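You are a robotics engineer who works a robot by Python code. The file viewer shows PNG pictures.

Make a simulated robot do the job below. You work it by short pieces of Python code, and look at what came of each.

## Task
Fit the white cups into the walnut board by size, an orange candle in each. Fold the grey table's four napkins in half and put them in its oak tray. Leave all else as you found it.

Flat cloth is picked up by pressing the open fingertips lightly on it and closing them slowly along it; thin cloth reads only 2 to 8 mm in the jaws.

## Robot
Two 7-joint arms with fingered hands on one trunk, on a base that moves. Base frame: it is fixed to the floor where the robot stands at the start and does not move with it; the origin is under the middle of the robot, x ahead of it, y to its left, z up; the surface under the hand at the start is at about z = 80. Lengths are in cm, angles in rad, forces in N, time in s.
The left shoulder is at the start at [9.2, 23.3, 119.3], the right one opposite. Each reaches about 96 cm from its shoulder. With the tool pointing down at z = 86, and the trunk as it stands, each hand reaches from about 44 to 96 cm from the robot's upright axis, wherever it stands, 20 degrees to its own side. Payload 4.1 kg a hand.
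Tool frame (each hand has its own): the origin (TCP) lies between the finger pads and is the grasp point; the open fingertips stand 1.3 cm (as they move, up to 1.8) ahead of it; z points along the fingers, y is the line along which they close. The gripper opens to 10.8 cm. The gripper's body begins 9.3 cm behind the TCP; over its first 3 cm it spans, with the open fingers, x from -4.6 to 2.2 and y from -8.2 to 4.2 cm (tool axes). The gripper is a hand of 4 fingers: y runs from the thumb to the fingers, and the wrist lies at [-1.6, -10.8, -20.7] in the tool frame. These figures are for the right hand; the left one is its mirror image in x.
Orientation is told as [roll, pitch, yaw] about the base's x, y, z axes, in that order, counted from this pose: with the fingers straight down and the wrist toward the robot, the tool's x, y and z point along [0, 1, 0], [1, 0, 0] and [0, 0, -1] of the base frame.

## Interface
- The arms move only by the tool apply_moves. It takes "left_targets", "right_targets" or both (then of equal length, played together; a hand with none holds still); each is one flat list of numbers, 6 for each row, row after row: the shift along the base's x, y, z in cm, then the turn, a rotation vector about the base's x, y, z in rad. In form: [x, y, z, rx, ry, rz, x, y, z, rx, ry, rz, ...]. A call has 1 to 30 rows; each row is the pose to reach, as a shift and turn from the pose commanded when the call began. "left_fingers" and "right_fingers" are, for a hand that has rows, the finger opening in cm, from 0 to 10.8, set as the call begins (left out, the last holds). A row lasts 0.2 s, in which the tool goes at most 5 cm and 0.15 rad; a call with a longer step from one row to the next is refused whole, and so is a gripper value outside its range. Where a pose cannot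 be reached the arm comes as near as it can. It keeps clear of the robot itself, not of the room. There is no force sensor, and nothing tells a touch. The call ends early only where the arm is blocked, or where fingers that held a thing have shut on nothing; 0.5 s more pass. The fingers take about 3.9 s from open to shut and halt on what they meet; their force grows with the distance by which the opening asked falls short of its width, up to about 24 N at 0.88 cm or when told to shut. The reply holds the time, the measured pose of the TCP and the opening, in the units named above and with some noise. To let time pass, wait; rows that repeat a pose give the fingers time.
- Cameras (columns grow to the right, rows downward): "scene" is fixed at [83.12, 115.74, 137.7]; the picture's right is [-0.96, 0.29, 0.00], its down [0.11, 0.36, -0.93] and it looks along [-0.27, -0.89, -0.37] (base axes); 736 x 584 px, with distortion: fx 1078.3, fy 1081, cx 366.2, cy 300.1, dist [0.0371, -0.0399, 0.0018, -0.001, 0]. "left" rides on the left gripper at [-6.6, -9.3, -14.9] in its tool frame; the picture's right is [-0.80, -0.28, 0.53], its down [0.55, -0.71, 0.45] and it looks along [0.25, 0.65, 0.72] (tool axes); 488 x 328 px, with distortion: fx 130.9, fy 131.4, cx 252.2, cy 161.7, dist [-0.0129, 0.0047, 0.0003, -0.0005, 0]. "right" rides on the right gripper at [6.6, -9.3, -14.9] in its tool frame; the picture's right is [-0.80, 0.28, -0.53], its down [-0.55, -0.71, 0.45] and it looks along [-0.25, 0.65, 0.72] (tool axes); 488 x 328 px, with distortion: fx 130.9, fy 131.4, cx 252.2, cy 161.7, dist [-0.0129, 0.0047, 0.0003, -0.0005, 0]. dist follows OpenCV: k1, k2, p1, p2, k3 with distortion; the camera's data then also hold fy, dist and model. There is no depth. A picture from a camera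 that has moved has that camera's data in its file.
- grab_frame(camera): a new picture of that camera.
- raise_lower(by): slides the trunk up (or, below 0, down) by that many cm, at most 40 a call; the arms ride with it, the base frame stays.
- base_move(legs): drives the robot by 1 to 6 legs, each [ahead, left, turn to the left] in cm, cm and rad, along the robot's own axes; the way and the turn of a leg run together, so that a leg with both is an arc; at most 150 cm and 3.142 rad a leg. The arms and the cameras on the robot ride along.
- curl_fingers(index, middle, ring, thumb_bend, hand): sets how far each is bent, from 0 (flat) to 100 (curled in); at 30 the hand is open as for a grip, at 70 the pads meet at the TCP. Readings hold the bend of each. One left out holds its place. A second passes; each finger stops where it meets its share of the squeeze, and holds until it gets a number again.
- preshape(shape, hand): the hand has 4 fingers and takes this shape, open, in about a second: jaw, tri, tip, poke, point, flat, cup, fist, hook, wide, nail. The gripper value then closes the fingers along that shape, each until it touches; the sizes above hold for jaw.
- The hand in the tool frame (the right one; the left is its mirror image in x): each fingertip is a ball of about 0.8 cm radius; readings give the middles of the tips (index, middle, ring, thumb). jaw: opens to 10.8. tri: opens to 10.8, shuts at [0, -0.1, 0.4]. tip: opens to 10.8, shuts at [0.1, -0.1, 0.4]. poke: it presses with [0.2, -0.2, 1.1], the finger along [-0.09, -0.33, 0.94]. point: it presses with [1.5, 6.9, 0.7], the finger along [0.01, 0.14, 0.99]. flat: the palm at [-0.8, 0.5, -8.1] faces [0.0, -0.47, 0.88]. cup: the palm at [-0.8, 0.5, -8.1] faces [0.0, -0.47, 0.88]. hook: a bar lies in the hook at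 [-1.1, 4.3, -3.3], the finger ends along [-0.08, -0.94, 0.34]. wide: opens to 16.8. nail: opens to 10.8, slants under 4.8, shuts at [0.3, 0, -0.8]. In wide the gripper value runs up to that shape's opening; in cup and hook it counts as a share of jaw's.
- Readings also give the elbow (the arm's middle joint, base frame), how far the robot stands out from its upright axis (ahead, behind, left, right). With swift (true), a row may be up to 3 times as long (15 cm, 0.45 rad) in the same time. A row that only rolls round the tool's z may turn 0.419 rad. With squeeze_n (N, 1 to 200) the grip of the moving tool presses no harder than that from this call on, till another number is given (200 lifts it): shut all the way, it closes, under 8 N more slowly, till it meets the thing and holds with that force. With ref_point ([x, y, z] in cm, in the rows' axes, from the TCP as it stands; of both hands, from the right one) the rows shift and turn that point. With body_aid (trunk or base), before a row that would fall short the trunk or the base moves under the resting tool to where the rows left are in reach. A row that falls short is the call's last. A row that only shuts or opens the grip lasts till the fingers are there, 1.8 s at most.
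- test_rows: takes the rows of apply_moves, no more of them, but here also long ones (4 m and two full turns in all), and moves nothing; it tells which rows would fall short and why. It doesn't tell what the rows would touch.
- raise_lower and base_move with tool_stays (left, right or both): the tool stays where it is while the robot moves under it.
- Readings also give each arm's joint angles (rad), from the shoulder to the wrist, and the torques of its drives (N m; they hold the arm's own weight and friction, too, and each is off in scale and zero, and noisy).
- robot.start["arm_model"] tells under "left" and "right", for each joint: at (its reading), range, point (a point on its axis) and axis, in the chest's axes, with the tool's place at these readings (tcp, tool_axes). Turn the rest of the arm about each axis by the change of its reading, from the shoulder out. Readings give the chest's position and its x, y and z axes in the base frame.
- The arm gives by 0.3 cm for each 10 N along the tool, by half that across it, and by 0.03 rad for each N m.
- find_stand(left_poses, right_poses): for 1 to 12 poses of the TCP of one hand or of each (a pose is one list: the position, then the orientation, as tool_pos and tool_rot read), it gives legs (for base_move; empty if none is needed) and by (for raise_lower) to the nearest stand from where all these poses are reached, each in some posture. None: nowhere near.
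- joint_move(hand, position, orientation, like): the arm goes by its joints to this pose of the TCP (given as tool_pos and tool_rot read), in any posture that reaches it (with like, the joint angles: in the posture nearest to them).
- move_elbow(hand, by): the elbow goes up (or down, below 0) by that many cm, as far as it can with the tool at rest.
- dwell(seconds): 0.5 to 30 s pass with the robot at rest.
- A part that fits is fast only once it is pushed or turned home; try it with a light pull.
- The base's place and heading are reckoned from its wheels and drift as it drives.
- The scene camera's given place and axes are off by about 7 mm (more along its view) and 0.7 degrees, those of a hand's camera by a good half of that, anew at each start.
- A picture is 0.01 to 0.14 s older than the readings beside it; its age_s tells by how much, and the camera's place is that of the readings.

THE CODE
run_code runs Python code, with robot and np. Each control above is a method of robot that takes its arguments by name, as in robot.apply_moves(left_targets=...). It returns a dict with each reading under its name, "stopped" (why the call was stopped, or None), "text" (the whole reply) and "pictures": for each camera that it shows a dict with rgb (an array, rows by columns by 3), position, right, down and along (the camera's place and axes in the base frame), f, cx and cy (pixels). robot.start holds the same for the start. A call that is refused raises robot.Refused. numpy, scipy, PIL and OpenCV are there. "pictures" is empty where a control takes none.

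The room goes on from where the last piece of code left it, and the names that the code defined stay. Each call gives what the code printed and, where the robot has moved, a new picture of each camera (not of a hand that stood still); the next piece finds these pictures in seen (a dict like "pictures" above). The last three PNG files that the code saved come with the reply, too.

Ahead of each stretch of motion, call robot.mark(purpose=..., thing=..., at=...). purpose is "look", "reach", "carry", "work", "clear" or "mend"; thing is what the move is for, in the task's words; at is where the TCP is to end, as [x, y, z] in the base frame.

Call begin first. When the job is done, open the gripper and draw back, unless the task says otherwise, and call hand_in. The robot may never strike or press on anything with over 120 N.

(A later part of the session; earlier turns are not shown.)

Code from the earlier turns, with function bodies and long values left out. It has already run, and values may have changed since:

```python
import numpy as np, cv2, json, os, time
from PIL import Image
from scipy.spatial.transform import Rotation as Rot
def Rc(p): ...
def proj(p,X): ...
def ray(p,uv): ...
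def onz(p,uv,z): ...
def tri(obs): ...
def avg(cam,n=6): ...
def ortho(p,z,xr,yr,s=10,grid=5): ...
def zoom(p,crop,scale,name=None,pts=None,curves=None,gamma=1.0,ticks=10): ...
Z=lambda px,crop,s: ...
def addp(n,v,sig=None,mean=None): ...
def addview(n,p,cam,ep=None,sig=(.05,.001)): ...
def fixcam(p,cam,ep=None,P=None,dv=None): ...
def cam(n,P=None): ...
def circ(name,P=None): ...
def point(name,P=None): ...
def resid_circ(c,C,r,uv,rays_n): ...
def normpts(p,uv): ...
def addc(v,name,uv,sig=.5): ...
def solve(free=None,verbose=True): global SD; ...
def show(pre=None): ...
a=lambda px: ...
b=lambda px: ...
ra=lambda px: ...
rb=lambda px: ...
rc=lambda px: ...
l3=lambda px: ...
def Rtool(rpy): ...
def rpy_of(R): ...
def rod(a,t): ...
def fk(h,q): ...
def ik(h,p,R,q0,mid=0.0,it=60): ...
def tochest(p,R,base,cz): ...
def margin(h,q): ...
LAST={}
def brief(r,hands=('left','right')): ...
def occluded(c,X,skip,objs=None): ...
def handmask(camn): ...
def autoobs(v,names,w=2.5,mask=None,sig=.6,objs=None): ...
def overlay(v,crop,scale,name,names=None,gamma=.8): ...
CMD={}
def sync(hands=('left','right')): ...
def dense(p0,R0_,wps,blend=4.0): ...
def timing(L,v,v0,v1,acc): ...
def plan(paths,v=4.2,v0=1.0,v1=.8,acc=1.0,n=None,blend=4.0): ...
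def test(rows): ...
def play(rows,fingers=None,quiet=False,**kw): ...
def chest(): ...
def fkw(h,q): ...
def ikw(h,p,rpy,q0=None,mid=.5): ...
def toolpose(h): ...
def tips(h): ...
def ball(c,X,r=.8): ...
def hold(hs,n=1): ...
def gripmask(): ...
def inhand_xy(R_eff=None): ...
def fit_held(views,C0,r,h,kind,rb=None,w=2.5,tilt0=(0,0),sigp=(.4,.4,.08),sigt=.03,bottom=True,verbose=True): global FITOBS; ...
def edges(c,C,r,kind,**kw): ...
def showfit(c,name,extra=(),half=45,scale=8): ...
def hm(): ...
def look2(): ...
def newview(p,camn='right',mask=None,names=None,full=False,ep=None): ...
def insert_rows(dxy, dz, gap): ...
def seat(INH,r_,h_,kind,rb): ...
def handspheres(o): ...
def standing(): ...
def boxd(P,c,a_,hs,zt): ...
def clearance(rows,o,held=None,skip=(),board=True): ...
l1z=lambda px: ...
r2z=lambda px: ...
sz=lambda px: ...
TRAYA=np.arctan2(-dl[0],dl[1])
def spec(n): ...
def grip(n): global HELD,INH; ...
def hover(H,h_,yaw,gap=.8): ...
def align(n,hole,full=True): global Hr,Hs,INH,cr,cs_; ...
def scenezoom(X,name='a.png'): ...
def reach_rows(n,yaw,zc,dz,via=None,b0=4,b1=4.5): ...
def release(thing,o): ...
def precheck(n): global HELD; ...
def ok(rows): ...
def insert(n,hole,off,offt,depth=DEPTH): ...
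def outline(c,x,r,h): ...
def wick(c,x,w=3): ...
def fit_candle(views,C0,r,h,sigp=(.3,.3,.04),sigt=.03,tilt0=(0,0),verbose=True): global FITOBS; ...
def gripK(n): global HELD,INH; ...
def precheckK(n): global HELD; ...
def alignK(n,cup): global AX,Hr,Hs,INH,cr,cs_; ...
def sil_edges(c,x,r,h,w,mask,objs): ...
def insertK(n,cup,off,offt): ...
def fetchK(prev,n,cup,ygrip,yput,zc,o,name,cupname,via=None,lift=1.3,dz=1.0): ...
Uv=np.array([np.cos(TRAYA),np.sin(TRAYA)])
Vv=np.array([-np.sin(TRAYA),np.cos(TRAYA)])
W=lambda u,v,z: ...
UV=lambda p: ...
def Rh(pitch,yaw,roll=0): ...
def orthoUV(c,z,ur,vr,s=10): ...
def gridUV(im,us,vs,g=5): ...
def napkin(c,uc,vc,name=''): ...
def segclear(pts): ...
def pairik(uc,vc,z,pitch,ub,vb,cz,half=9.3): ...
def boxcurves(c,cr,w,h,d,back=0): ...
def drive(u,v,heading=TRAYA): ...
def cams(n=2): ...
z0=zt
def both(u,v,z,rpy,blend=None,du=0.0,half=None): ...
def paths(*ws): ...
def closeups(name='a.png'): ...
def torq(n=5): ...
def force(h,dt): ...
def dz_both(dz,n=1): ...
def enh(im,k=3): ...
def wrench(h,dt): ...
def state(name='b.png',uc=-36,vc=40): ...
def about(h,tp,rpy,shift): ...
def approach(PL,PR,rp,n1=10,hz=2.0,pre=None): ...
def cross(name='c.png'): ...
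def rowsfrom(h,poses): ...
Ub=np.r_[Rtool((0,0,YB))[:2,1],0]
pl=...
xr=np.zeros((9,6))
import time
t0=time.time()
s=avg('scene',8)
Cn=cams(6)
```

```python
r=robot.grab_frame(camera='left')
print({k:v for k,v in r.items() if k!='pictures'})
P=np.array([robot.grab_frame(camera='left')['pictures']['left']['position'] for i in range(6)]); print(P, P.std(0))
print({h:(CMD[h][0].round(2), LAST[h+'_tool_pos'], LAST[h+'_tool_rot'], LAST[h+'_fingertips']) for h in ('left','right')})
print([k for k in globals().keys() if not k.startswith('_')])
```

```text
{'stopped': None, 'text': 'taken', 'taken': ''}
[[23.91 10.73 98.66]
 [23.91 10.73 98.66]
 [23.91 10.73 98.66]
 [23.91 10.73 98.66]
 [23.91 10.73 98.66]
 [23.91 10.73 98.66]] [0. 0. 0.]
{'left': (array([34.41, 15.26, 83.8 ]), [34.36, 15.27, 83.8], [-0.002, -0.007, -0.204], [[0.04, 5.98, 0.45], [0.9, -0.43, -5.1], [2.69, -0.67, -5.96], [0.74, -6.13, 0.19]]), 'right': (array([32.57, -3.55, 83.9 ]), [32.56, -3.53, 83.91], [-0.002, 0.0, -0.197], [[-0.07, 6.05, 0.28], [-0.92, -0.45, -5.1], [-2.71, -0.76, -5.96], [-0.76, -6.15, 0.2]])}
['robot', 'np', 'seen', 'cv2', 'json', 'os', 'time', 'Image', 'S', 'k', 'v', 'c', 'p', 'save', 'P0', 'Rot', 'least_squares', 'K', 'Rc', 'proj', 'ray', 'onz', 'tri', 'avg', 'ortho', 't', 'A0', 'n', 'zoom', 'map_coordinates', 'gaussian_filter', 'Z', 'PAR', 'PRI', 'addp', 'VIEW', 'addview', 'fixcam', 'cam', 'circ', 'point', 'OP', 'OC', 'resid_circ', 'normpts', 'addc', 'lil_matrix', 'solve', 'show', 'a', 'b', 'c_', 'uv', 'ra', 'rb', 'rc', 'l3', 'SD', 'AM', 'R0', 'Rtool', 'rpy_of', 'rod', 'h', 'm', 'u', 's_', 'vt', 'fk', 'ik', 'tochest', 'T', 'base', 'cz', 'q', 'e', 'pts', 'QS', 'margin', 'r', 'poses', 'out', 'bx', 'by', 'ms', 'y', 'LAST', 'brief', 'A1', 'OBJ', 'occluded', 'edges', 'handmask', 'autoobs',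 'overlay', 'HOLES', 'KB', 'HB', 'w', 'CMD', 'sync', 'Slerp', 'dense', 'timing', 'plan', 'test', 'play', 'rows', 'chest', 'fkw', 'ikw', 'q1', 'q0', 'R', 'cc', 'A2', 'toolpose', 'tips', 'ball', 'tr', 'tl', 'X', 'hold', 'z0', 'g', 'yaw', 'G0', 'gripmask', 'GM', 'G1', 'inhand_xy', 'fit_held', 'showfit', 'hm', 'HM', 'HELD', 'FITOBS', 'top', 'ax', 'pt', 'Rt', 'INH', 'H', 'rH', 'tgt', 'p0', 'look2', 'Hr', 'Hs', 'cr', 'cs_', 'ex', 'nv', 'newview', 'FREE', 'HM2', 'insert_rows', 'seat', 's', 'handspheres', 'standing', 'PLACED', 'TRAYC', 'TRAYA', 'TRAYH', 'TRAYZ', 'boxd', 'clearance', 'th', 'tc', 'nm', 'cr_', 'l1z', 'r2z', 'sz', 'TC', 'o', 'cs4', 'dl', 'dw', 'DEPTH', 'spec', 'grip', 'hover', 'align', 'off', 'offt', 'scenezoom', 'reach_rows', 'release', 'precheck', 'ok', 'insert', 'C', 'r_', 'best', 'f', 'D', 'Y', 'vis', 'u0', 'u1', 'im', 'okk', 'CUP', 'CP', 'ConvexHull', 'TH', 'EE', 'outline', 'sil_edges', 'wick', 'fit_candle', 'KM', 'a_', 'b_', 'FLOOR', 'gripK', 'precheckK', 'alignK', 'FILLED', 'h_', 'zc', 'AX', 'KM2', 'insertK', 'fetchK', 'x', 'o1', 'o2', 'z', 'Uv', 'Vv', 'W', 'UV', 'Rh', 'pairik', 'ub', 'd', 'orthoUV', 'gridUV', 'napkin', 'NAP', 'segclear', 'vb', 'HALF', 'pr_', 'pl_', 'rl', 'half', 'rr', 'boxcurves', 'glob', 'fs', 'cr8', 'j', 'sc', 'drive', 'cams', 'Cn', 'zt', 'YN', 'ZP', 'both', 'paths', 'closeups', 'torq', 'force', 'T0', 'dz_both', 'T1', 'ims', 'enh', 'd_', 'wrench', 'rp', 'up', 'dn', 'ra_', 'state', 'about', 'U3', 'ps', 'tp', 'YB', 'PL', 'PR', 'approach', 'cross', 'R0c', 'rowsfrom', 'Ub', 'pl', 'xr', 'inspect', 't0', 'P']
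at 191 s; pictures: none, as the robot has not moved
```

```python
def thumbpose(h,u,v,zc,rpy,k=3):
    tp=np.array(LAST[h+'_fingertips'][k]); return W(u,v,zc)-Rtool(rpy)@tp
rpT={'left':[-0.04,-0.13,TRAYA-0.05],'right':[0.04,-0.13,TRAYA-0.05]}
for h in rpT: print(h,(Rtool(rpT[h])@np.array([0,0,-15.])).round(2))
PL=thumbpose('left',-28.6,49.1,80.93,rpT['left']); PR=thumbpose('right',-30.9,29.5,80.93,rpT['right'])
print(PL,PR,np.linalg.norm(PL-PR))
for h,P_ in (('left',PL),('right',PR)):
    R=Rtool(rpT[h]); cam_=P_+R@np.array([-6.6 if h=='left' else 6.6,-9.3,-14.9]); print(h,'cam',np.round(UV(cam_),1),cam_[2].round(1),'idx',(P_+R@np.array(LAST[h+'_fingertips'][0])).round(2))
for h in ('left','right'):
    p,R=CMD[h]; cam_=p+R@np.array([-6.6 if h=='left' else 6.6,-9.3,-14.9]); print(h,'cam now',np.round(UV(cam_),1))
ps={'left':[(PL+[0,0,2.4],rpT['left'])],'right':[(PR+[0,0,2.4],rpT['right'])]}
rows=plan(ps,v=4.2,v0=.8,v1=.8,acc=.9)
for h in rows:
    t=np.repeat(rows[h][-1:],5,0); t[:,2]-=2.4*np.array([.35,.62,.82,.94,1]); rows[h]=np.r_[rows[h],t]
    print(h,len(rows[h]),[round(float((CMD[h][0]+x[:3]+Rot.from_rotvec(x[3:]).as_matrix()@CMD[h][1]@np.array(LAST[h+'_fingertips'][3]))[2]),2) for x in rows[h]])
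print(ok(rows))
```

```text
left [-1.82  0.91 14.86]
right [-2.02 -0.27 14.86]
[49.23505119 11.59418872 81.94224576] [44.95341661 -6.15008719 81.95553917] 18.253544832425085
left cam [-34.1  42.6] 95.8 idx [55.14 10.63 82.27]
right cam [-35.7  36.5] 95.8 idx [50.9  -7.2  82.46]
left cam now [-47.6  44.2]
right cam now [-46.2  38.5]
left 12 [83.57, 83.53, 83.48, 83.43, 83.38, 83.35, 83.33, 82.49, 81.84, 81.36, 81.07, 80.93]
right 12 [83.65, 83.6, 83.54, 83.46, 83.4, 83.36, 83.33, 82.49, 81.84, 81.36, 81.07, 80.93]
12 rows: every row is in reach
None
at 193 s; pictures: scene
```

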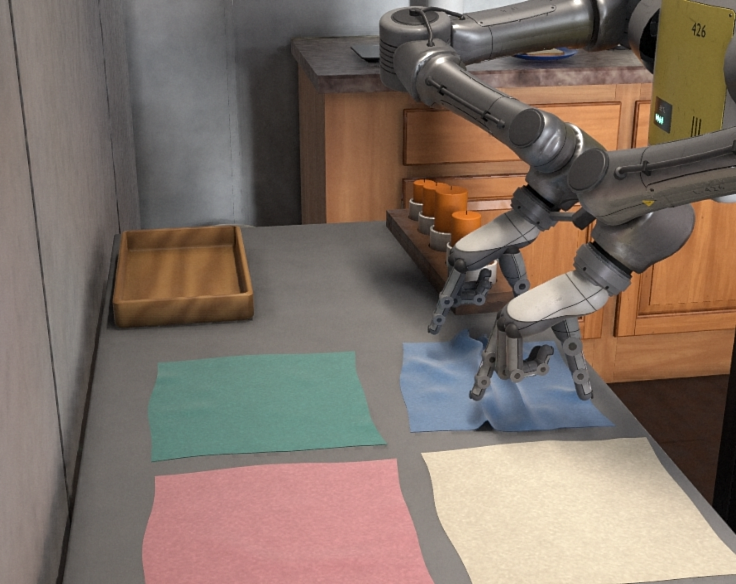

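```python
for h in rows:
    rows[h][:7,2]+=np.array([.3,.8,1.1,1.2,1.1,.8,.4])
robot.mark(purpose='mend',thing='blue napkin',at=PR.round(1).tolist())
r=play(rows)
for h in ('left','right'): print(h,np.round(UV(tips(h)[3]),2),tips(h)[3][2].round(2),LAST[h+'_fingertips'],LAST[h+'_joint torques'])
def far(Cn,name=None,ur=(-36,-18),vr=(24,56)):
    ims=[gridUV(*orthoUV(Cn[k],z0,ur,vr,24),g=2) for k in Cn]
    im=np.concatenate(ims,1)
    if name: Image.fromarray(im).save(name)
    return im
S1=avg('scene',3); zoom(S1,(340,300,625,445),5,'a.png',gamma=.9)
Cn=state('b.png',uc=-34)
```

```text
t=196.0 stopped=None base=[-12.77, -12.64, -0.125]
 left pos [49.21, 11.6, 81.98] rot [-0.035, -0.129, -0.166] open 10.6 bend [31.0, 93.0, 95.0, 30.0] q [ 0.87  1.37 -1.13  2.   -2.46  0.82 -1.96]
 right pos [44.99, -6.14, 81.94] rot [0.04, -0.129, -0.169] open 10.07 bend [30.0, 93.0, 95.0, 32.0] q [ 1.51  0.24 -1.55  1.61 -2.44  1.45 -1.25]
   err left [-0.03  0.01  0.04] [0.005 0.    0.   ]
   err right [ 0.04  0.01 -0.02] [ 0.     0.001 -0.003]
left [-28.63  49.11] 80.98 [[0.04, 5.98, 0.45], [0.9, -0.43, -5.1], [2.69, -0.67, -5.96], [0.74, -6.13, 0.19]] [18.17, 10.19, 12.36, 1.93, 0.21, -0.52, 0.03]
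right [-30.87  29.54] 80.92 [[-0.07, 6.05, 0.28], [-0.92, -0.45, -5.1], [-2.71, -0.76, -5.96], [-0.76, -6.15, 0.2]] [29.35, 6.26, 13.28, 0.84, -0.24, 0.21, 0.09]
at 196 s; pictures: scene, right, left, a.png, b.png
```

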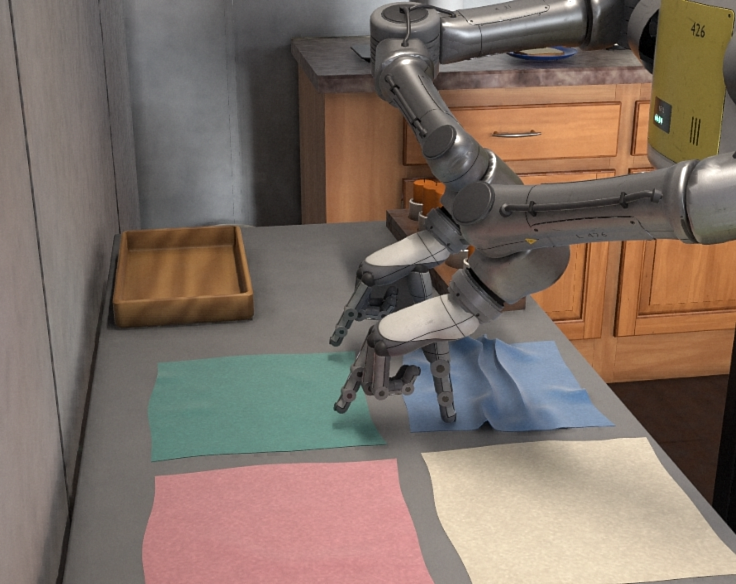

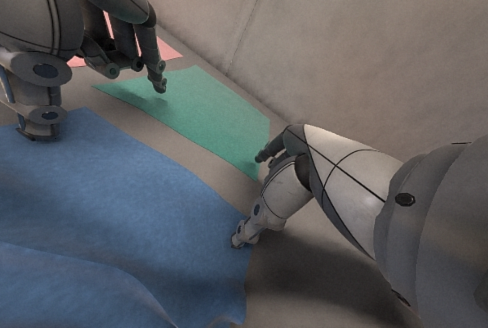

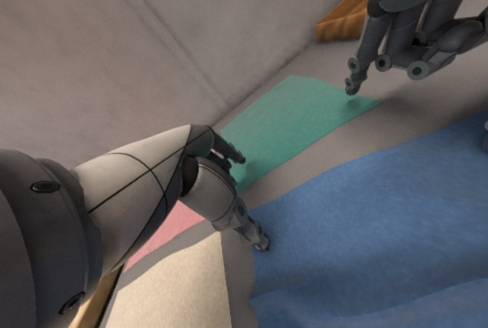

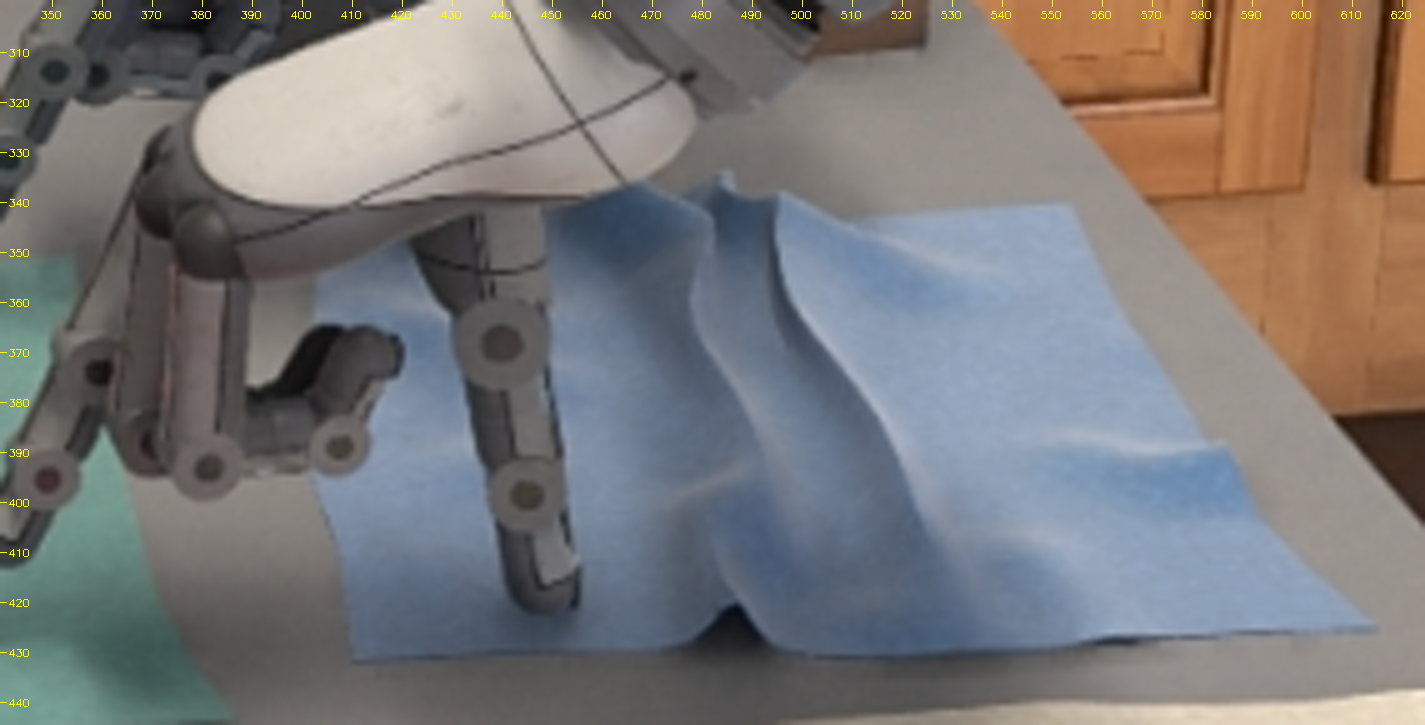

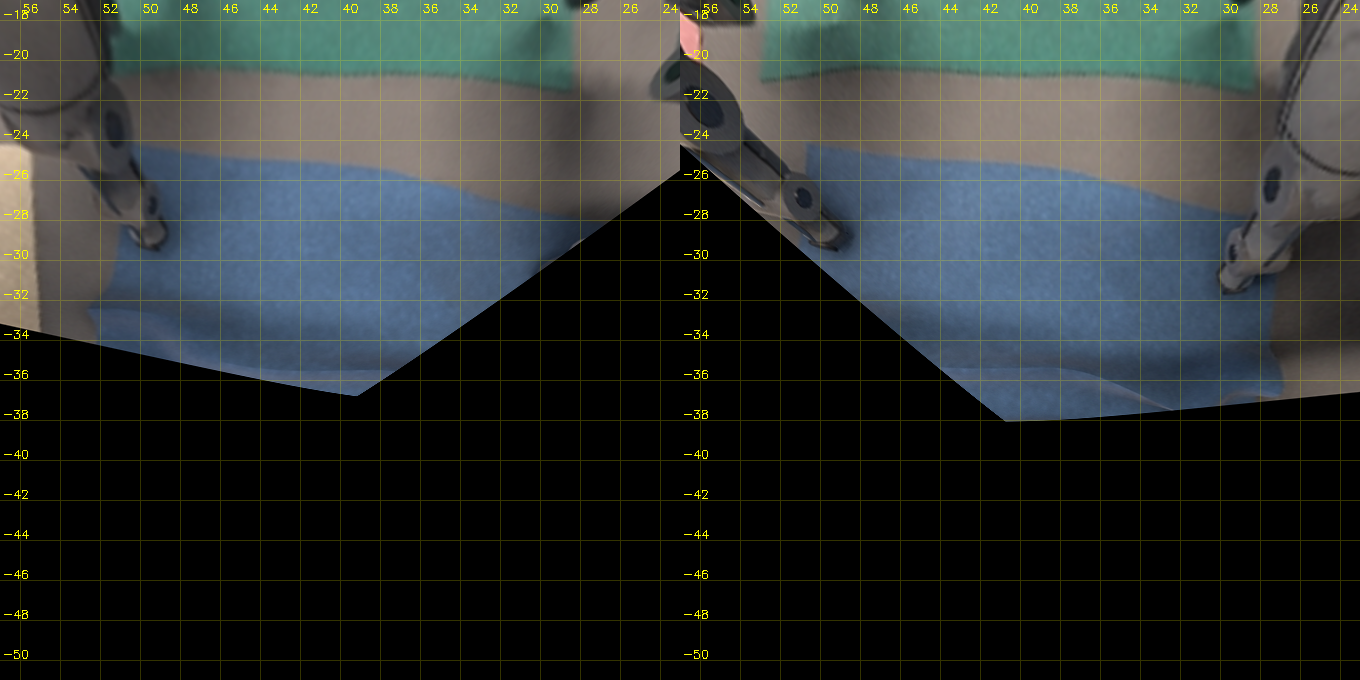

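```python
TQ0={h:np.array(LAST[h+'_joint torques']) for h in ('left','right')}
def report(r):
    for h in ('left','right'):
        e=np.array(r[h+'_tool_pos'])-CMD[h][0]
        print(h,'err',e.round(2),Rot.from_matrix(Rtool(r[h+'_tool_rot'])@CMD[h][1].T).as_rotvec().round(3),'thumb',np.round(UV(tips(h)[3]),2),tips(h)[3][2].round(2),'idx z',tips(h)[0][2].round(2),LAST[h+'_fingertips'][3],'F',wrench(h,np.array(LAST[h+'_joint torques'])-TQ0[h]).round(2))
r=play(dz_both(-0.15,1),quiet=True); report(r)
```

```text
left err [-0.03  0.02  0.12] [0.006 0.003 0.   ] thumb [-28.63  49.12] 80.93 idx z 82.21 [0.74, -6.13, 0.19] F [-0.46  0.45  4.34 -0.11  0.02 -0.01]
right err [-0.    0.01  0.06] [ 0.001  0.004 -0.003] thumb [-30.91  29.53] 80.87 idx z 82.35 [-0.76, -6.15, 0.2] F [-0.11  0.87  0.88 -0.23 -0.21 -0.16]
at 199 s; pictures: scene
```

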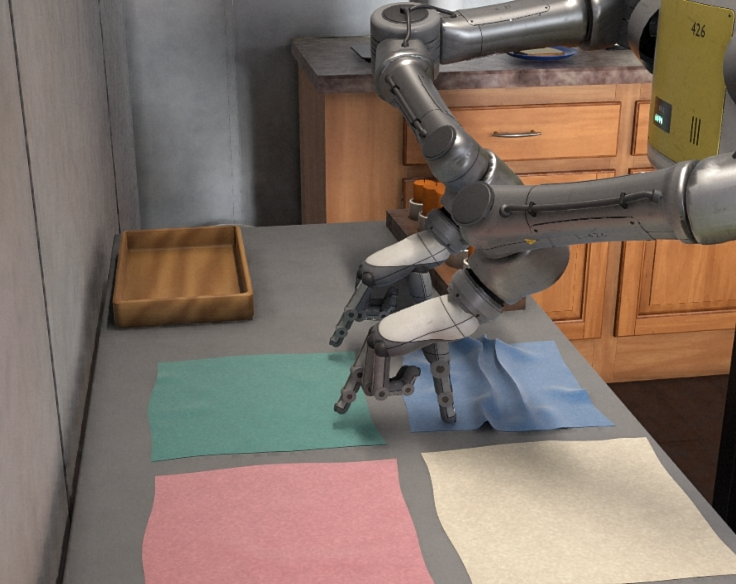

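```python
def drag(d,n,dz=None):
    f=np.linspace(1/n,1,n)[:,None]
    return {h:f*np.r_[Uv*d[h],(dz or {}).get(h,0),0,0,0] for h in d}
rows=drag({'left':1.5,'right':2.3},7)
robot.mark(purpose='mend',thing='blue napkin',at=(CMD['right'][0]+rows['right'][-1,:3]).round(1).tolist())
r=play(rows,quiet=True); report(r)
S2=avg('scene',3); zoom(S2,(340,300,625,445),5,'a.png',gamma=.9)
Cn=cams(2); far(Cn,'b.png')
```

```text
left err [-0.08  0.01  0.09] [0.008 0.007 0.   ] thumb [-27.18  49.1 ] 80.92 idx z 82.16 [0.74, -6.13, 0.19] F [-3.53  1.47  3.43  0.29 -0.04  0.21]
right err [-0.04  0.02  0.02] [ 0.001  0.004 -0.002] thumb [-28.54  29.57] 80.96 idx z 82.31 [-0.71, -6.03, 0.08] F [-0.54  1.65 -0.28 -0.39  0.15 -0.28]
at 201 s; pictures: scene, right, left, a.png, b.png
```

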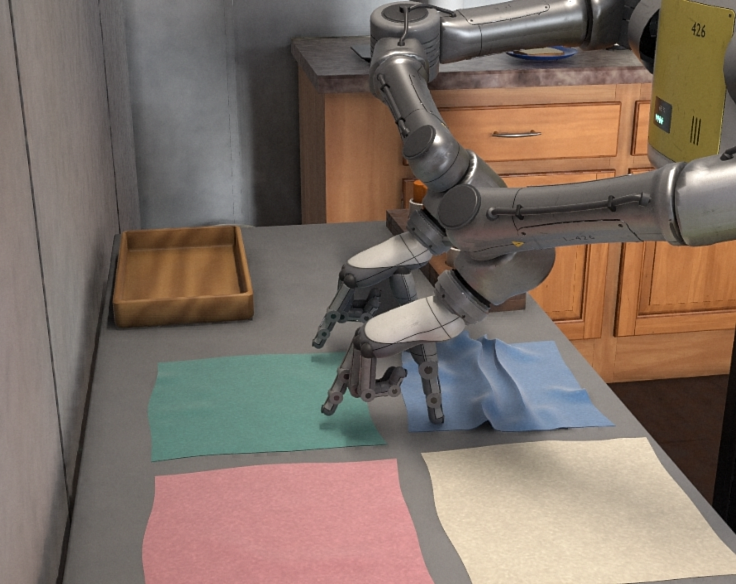

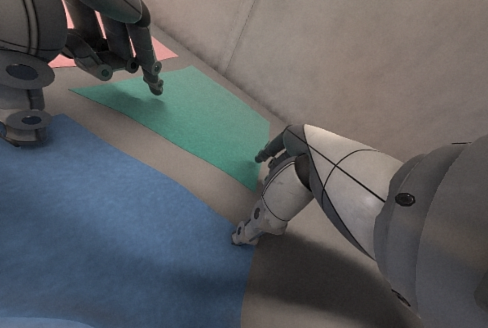

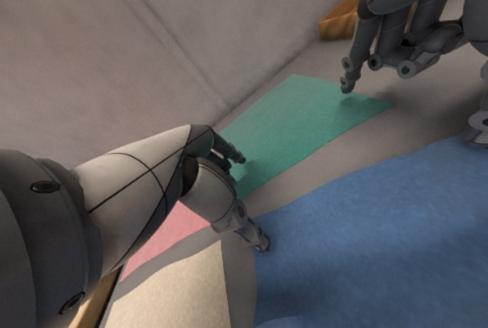

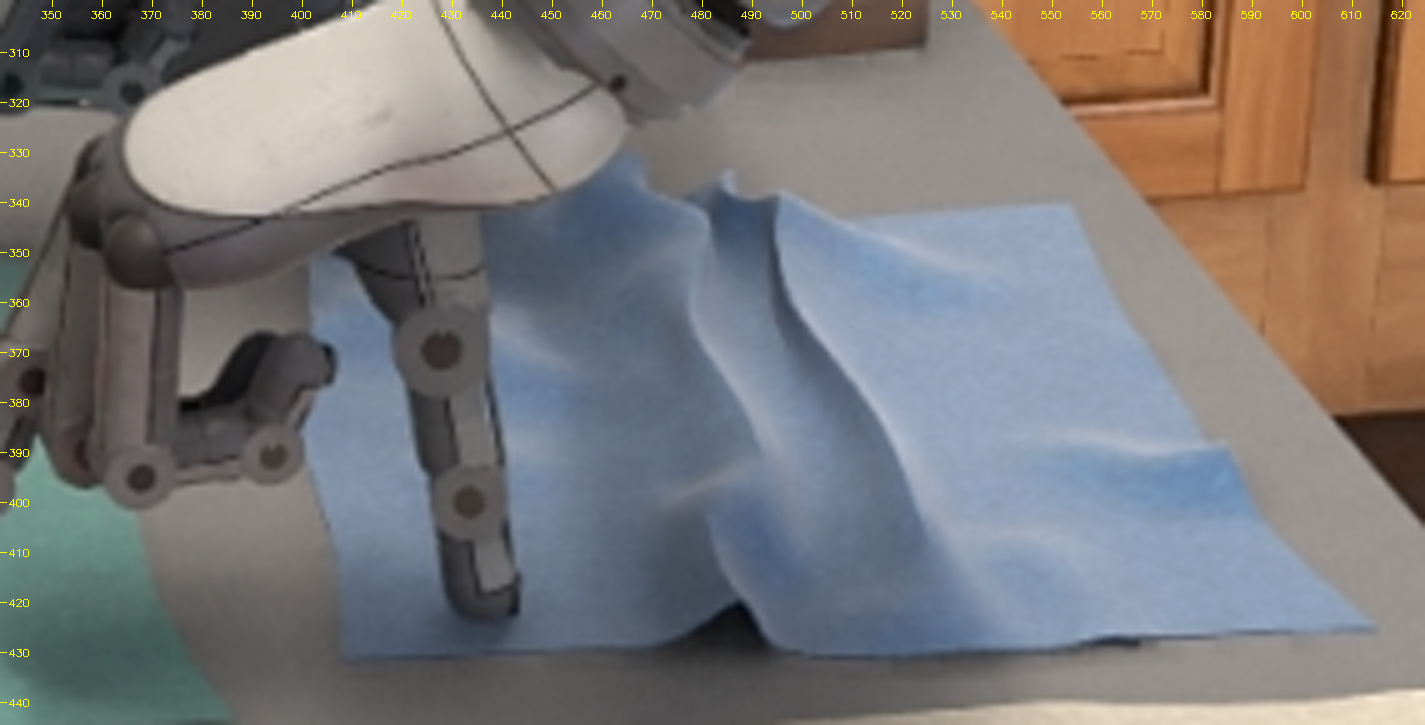

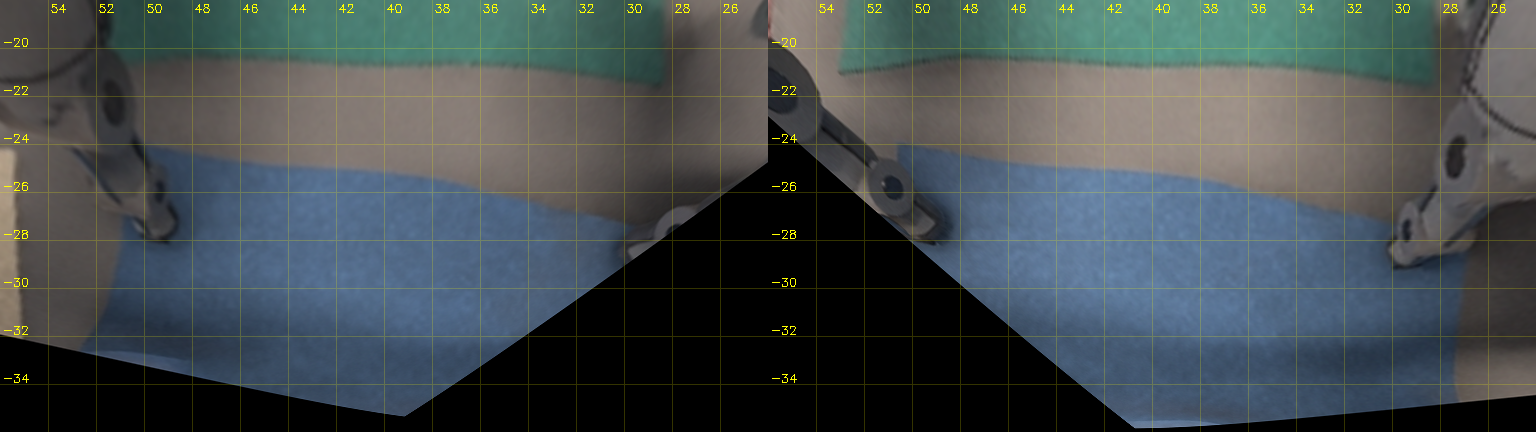

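```python
c=fixcam(s,'scene')
for nm,uv in (('far corner',(409.7,432.2)),('foot far',(474.5,429.7)),('foot near',(496.5,430.3)),('near corner',(615.3,425.2)),('far right corner',(402.3,342)),('near right corner',(554,340.5))):
    X=onz(c,np.array([uv]),80.25); X=np.ravel(X); print(nm,np.round(UV(X),2))
for z in (81.0,81.3,81.6,81.9):
    print('apex',z,np.round(UV(np.ravel(onz(c,np.array([(487,419.7)]),z))),2))
print('old test', Ub if 'Ub' in globals() else None, pl, xr)
im=zoom(s,(400,400,625,440),8,None,gamma=.9)
g=s['rgb'].astype(float)
# contrast-stretched view of the whole napkin
crop=(395,320,625,440); a=cv2.resize(g[crop[1]:crop[3],crop[0]:crop[2]].sum(2),None,fx=7,fy=7,interpolation=cv2.INTER_CUBIC)
S3=avg('scene',6)
c3=fixcam(S3,'scene'); o,us,vs=orthoUV(c3,80.25,(-50,-22),(25,55),36)
L=cv2.GaussianBlur(o.astype(float).sum(2),(0,0),3); hp=L-cv2.GaussianBlur(L,(0,0),25)
Image.fromarray(gridUV(np.repeat(np.clip(128+hp*6,0,255).astype(np.uint8)[...,None],3,2).copy(),us,vs,g=4)).save('b.png')
Image.fromarray(im).save('a.png')
```

```text
far corner [-24.27  51.09]
foot far [-31.53  51.7 ]
foot near [-33.92  52.23]
near corner [-47.45  53.22]
far right corner [-28.32  26.81]
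near right corner [-48.32  29.58]
apex 81.0 [-33.14  51.01]
apex 81.3 [-32.97  51.55]
apex 81.6 [-32.81  52.09]
apex 81.9 [-32.64  52.64]
old test [ 0.97995903 -0.19919912  0.        ] [(array([36.74687267, 14.78973039, 81.27787918]), (0, -0.06, np.float64(-0.20054059887531833))), (array([36.71488289, 14.79623305, 81.60622377]), (0, -0.11, np.float64(-0.20054059887531833))), (array([36.71488289, 14.79623305, 81.60622377]), (0, -0.11, np.float64(-0.20054059887531833))), (array([35.53893205, 15.035272  , 81.60622377]), (0, -0.11, np.float64(-0.20054059887531833))), (array([34.36298121, 15.27431095, 81.60622377]), (0, -0.11, np.float64(-0.20054059887531833))), (array([34.36298121, 15.27431095, 81.60622377]), (0, -0.11, np.float64(-0.20054059887531833))), (array([34.38404728, 15.27002879, 82.38540971]), (0, -0.08, np.float64(-0.20054059887531833))), (array([34.40666513, 15.26543119, 83.26622918]), (0, -0.03, np.float64(-0.20054059887531833))), (array([34.41223923, 15.26429813, 83.79990653]), (0, -0.004, np.float64(-0.20054059887531833)))] [[0.  0.  0.  0.  0.  0. ]
 [0.  0.  0.  0.  0.  0. ]
 [0.  0.  0.  0.  0.  0. ]
 [0.  0.  0.  0.  0.  0. ]
 [0.  0.  0.  0.  0.  0. ]
 [0.  0.  0.  0.  0.  0. ]
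 [0.  0.  1.1 0.  0.  0. ]
 [0.  0.  2.3 0.  0.  0. ]
 [0.  0.  3.  0.  0.  0. ]]
at 204 s; pictures: b.png, a.png
```

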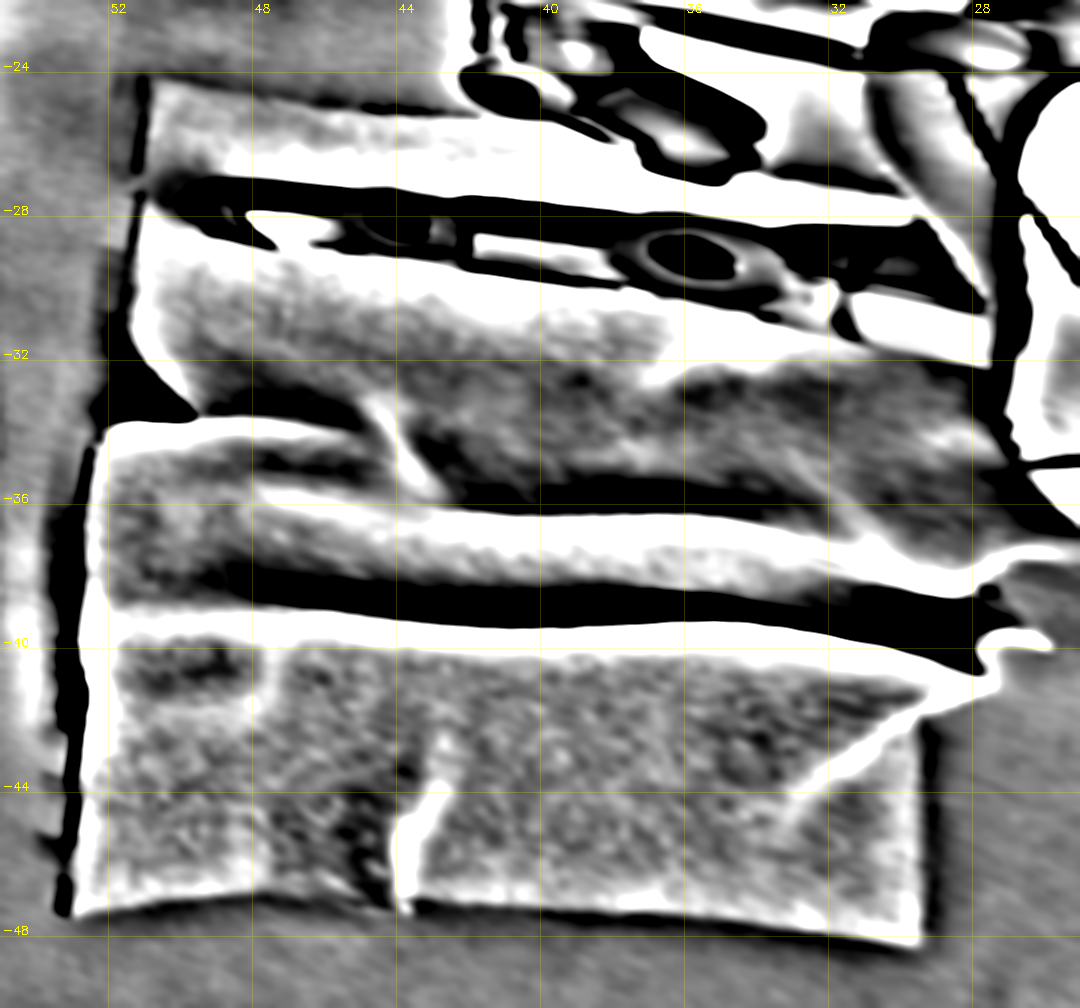

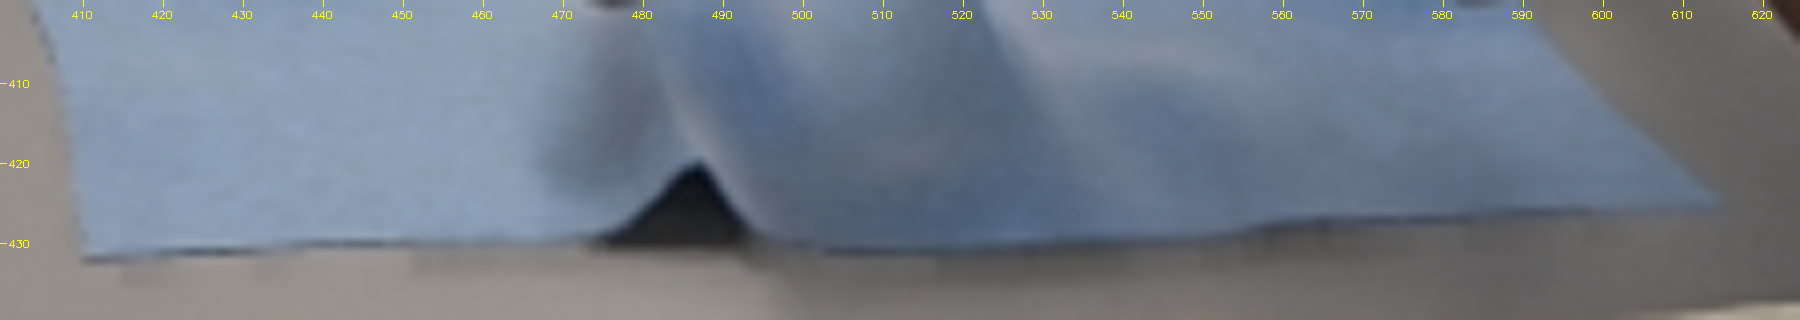

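```python
n=30
Ub=np.array(Ub)
L=np.zeros((n,6)); L[:,:3]=np.linspace(1/n,1,n)[:,None]*(Ub*1.8+Vv*0.2)
tR=tips('right')[3]; start=W(-31.6,29.15,0)-np.r_[tR[:2],0]
Rr=np.zeros((n,6)); up_=np.array([0,0,1.])
seq=[0.15*start+0.7*up_,0.6*start+1.0*up_,start+0.7*up_,start+0.15*up_,start-0.1*up_,start-0.17*up_,start-0.17*up_,start-0.17*up_,start-0.17*up_+Ub*3.2]
for i in range(n): Rr[i,:3]=seq[min(i,len(seq)-1)]
rows={'left':L,'right':Rr}
robot.mark(purpose='mend',thing='blue napkin',at=(CMD['right'][0]+Rr[-1,:3]).round(1).tolist())
r=play(rows,quiet=True); report(r)
S4=avg('scene',3); zoom(S4,(340,300,625,445),5,'a.png',gamma=.9)
Cn=cams(2); far(Cn,'b.png')
```

```text
Traceback (most recent call last):
  File "code79", line 3, in <module>
    L=np.zeros((n,6)); L[:,:3]=np.linspace(1/n,1,n)[:,None]*(Ub*1.8+Vv*0.2)
                                                             ~~~~~~^~~~~~~
ValueError: operands could not be broadcast together with shapes (3,) (2,)
at 204 s; pictures: none, as the robot has not moved
```

```python
n=30
U3=np.r_[Uv,0]; V3=np.r_[Vv,0]
L=np.zeros((n,6)); L[:,:3]=np.linspace(1/n,1,n)[:,None]*(Ub*1.8+V3*0.2)
tR=tips('right')[3]; start=W(-31.6,29.15,0)-np.r_[tR[:2],0]
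Rr=np.zeros((n,6)); up_=np.array([0,0,1.])
seq=[0.15*start+0.7*up_,0.6*start+1.0*up_,start+0.7*up_,start+0.15*up_,start-0.1*up_,start-0.17*up_,start-0.17*up_,start-0.17*up_,start-0.17*up_+Ub*3.2]
for i in range(n): Rr[i,:3]=seq[min(i,len(seq)-1)]
rows={'left':L,'right':Rr}
robot.mark(purpose='mend',thing='blue napkin',at=(CMD['right'][0]+Rr[-1,:3]).round(1).tolist())
r=play(rows,quiet=True); report(r)
S4=avg('scene',3); zoom(S4,(340,300,625,445),5,'a.png',gamma=.9)
Cn=cams(2); far(Cn,'b.png')
```

```text
left err [-0.01  0.04  0.02] [0.005 0.002 0.   ] thumb [-25.73  49.24] 80.94 idx z 82.12 [0.77, -6.52, 0.02] F [-2.13  0.2  -0.5   0.01 -0.32  0.14]
right err [0.03 0.01 0.14] [ 0.001  0.008 -0.005] thumb [-28.34  28.94] 80.83 idx z 82.24 [-0.68, -6.04, 0.19] F [ 0.35  2.12  2.65 -0.23  0.32 -0.23]
at 210 s; pictures: scene, right, left, a.png, b.png
```

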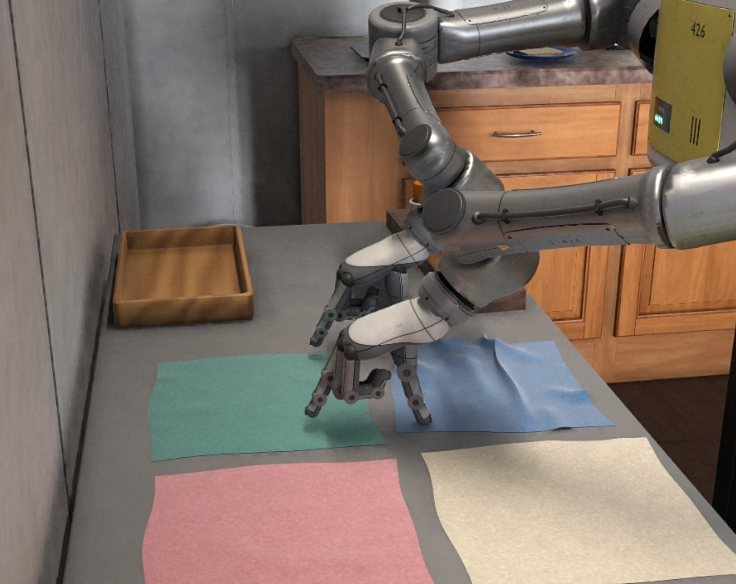

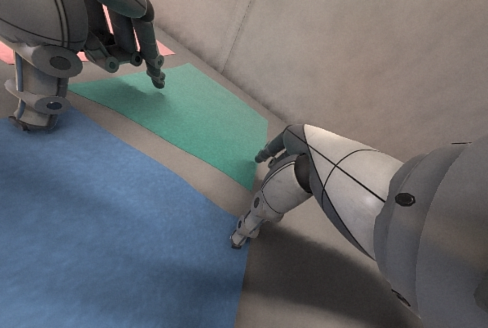

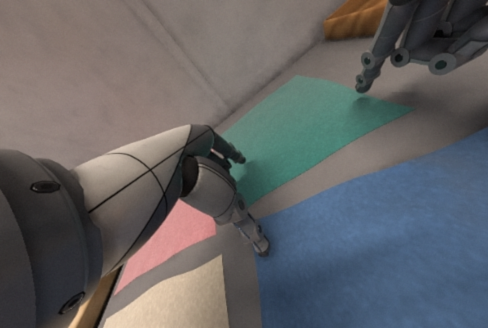

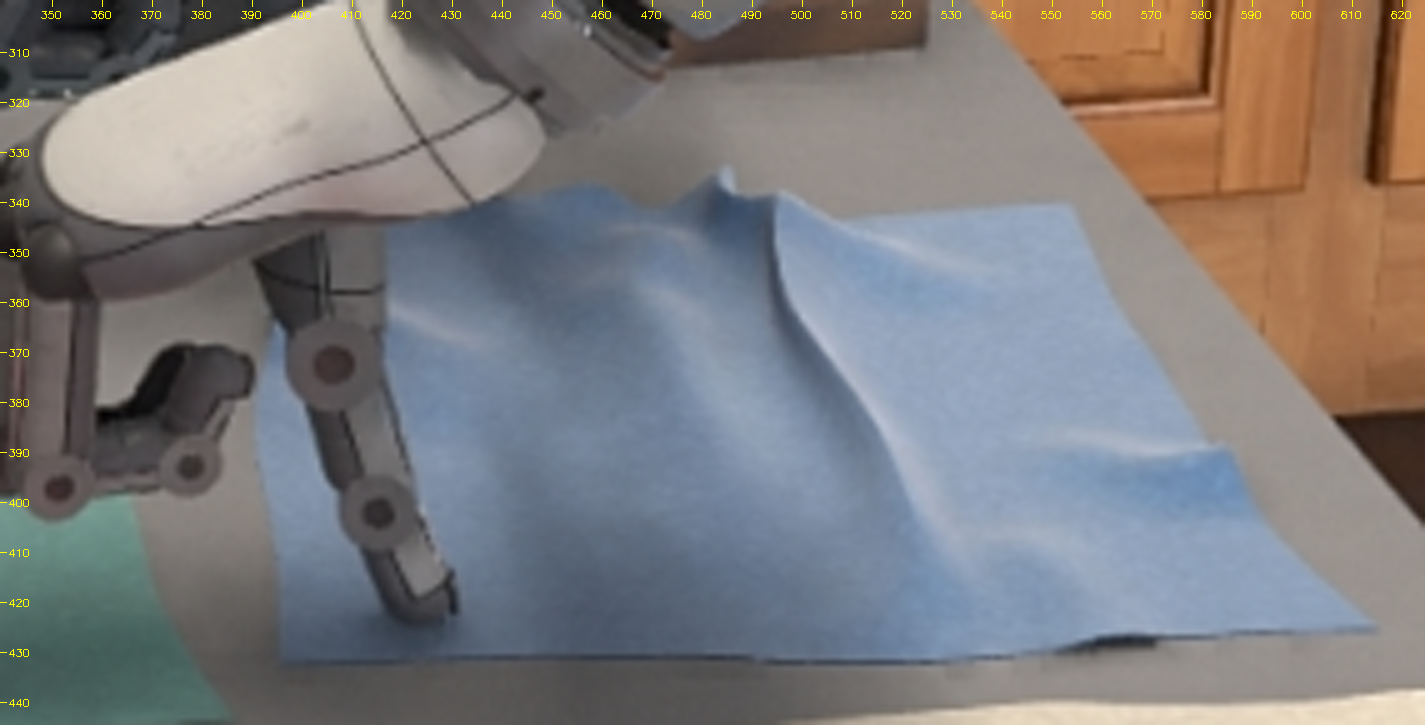

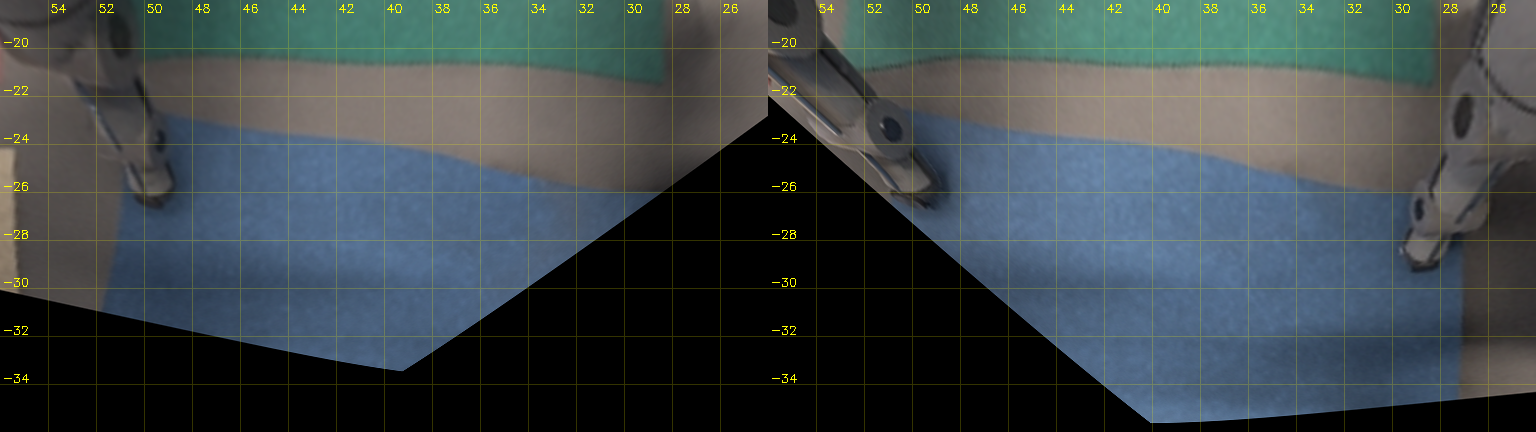

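```python
n=27
tR=tips('right')[3]; start=W(-29.35,29.5,0)-np.r_[tR[:2],0]
Rr=np.zeros((n,6)); L=np.zeros((n,6))
seq=[0.1*start+0.6*up_,0.8*start+0.8*up_,start+0.4*up_,start+0.1*up_,start]
for i in range(5): Rr[i,:3]=seq[i]
f=np.linspace(0,1,n-4)[1:,None]
Ur=U3*np.cos(.06)-V3*np.sin(.06)
Rr[5:,:3]=start+f*Ur*3.0; L[5:,:3]=f*Ub*0.45
rows={'left':L,'right':Rr}
robot.mark(purpose='mend',thing='blue napkin',at=(CMD['right'][0]+Rr[-1,:3]).round(1).tolist())
r=play(rows,quiet=True); report(r)
S4=avg('scene',3); zoom(S4,(340,300,625,445),5,'a.png',gamma=.9)
Cn=cams(2); far(Cn,'b.png')
```

```text
left err [-0.1   0.1   0.08] [0.006 0.003 0.   ] thumb [-25.16  49.24] 80.94 idx z 82.17 [0.77, -6.31, 0.11] F [-5.12  2.2   1.97 -0.23 -0.6   0.02]
right err [-0.15 -0.01  0.14] [ 0.002  0.01  -0.003] thumb [-26.63  29.29] 80.78 idx z 82.22 [-0.66, -6.14, 0.24] F [-4.28  1.18  3.81 -0.08 -0.01 -0.18]
at 216 s; pictures: scene, right, left, a.png, b.png
```

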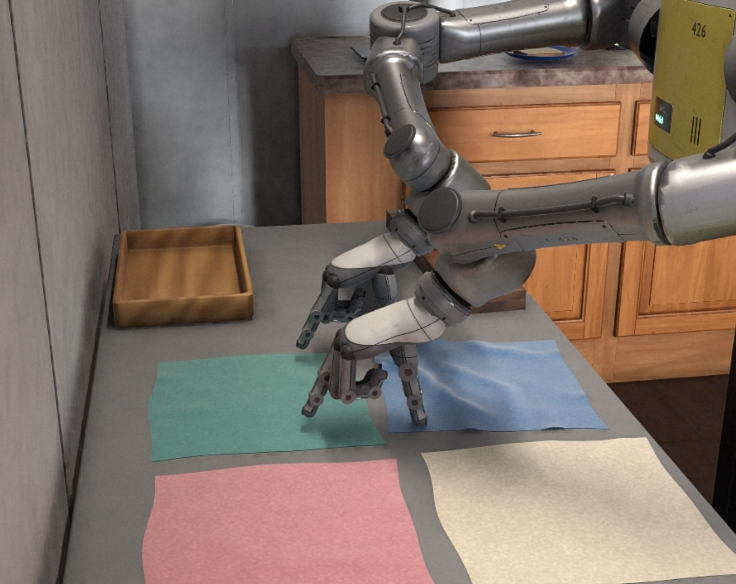

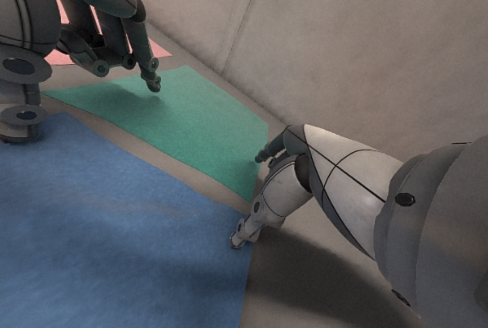

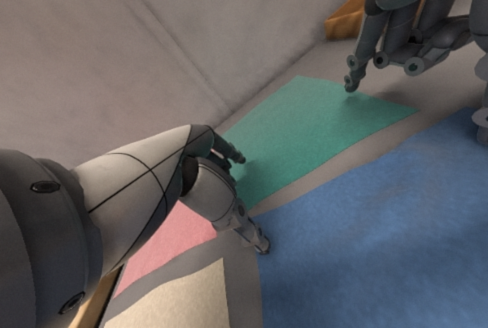

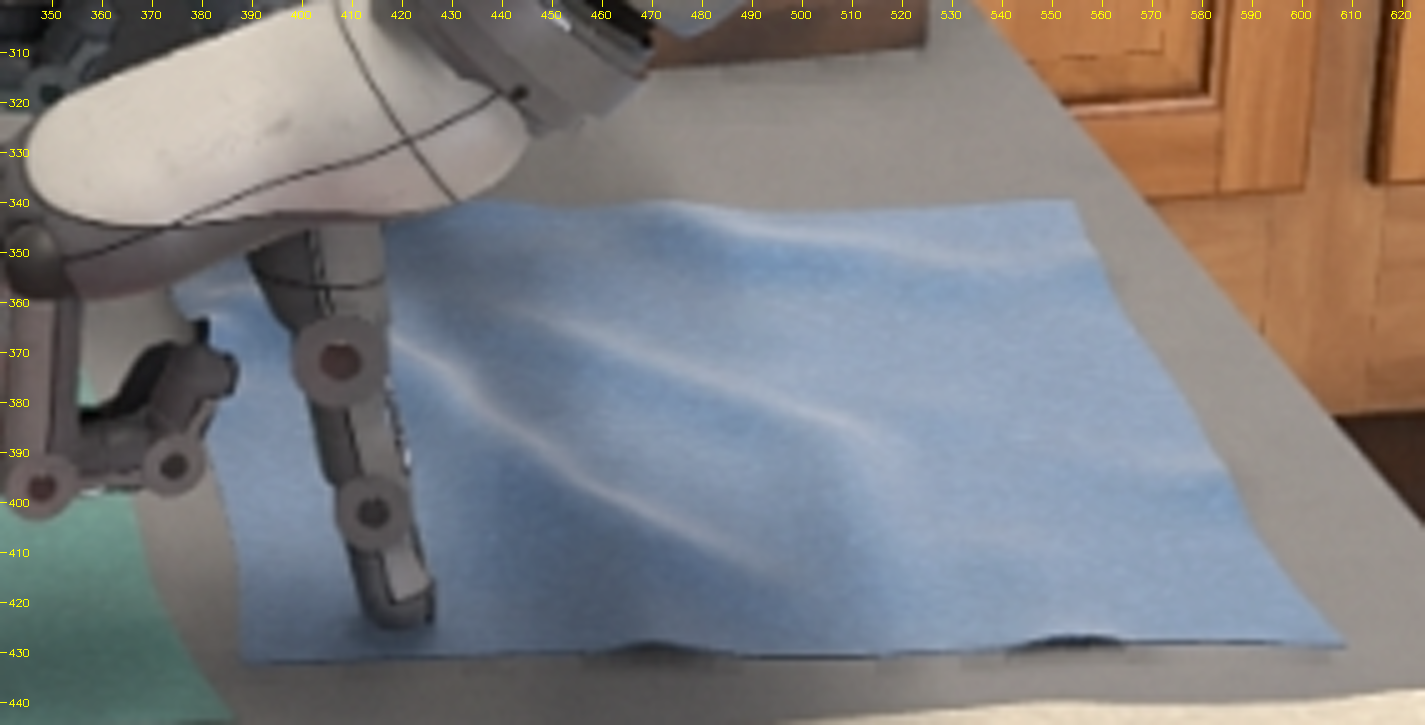

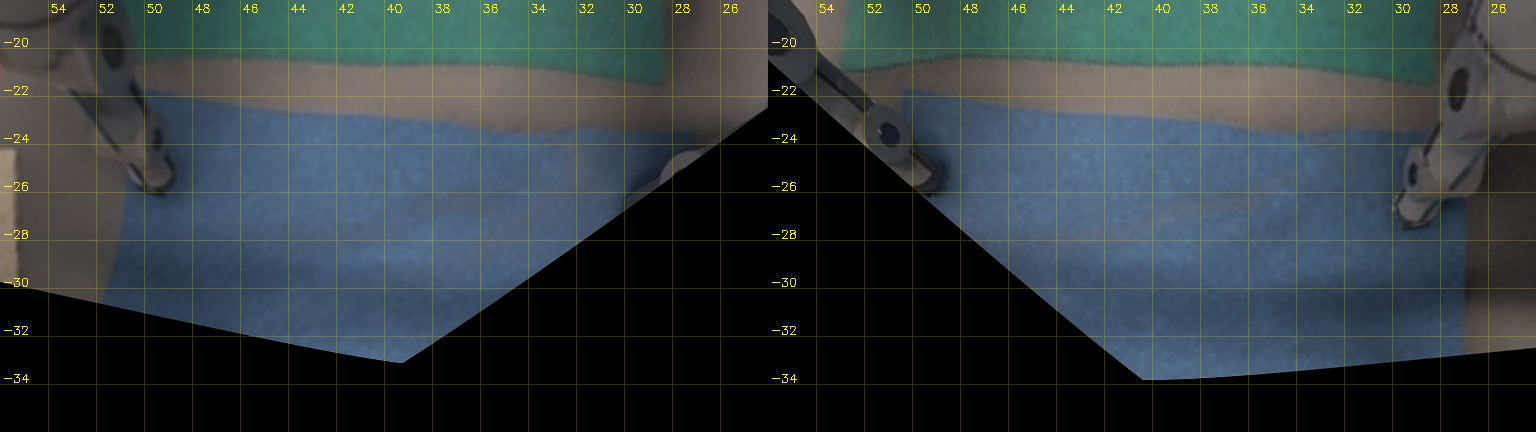

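```python
c=fixcam(S4,'scene')
P_={nm:np.array(UV(np.ravel(onz(c,np.array([uv]),z)))) for nm,uv,z in (('farL',(387.6,431.8),80.25),('b1',(470,428.3),80.5),('b2',(555,426.4),80.5),('nearL',(608.7,429),80.25),('nearR',(554.3,339.6),80.25))}
print({k:v.round(2) for k,v in P_.items()})
Lg=np.linalg.norm(P_['nearL']-P_['farL']); print(Lg,[np.linalg.norm(P_[k]-P_['farL'])/Lg for k in ('b1','b2')])
o,us,vs=orthoUV(c,80.25,(-51,-19),(24,56),30); Image.fromarray(gridUV(o,us,vs,g=2)).save('b.png')
zoom(S4,(380,410,620,440),8,'a.png',gamma=.9)
```

```text
{'farL': array([-21.87,  50.6 ]), 'b1': array([-30.99,  51.75]), 'b2': array([-40.49,  52.85]), 'nearL': array([-46.39,  53.95]), 'nearR': array([-48.46,  29.31])}
24.748360523381447 [np.float64(0.3717345851998813), np.float64(0.7580890454602772)]
at 216 s; pictures: b.png, a.png
```

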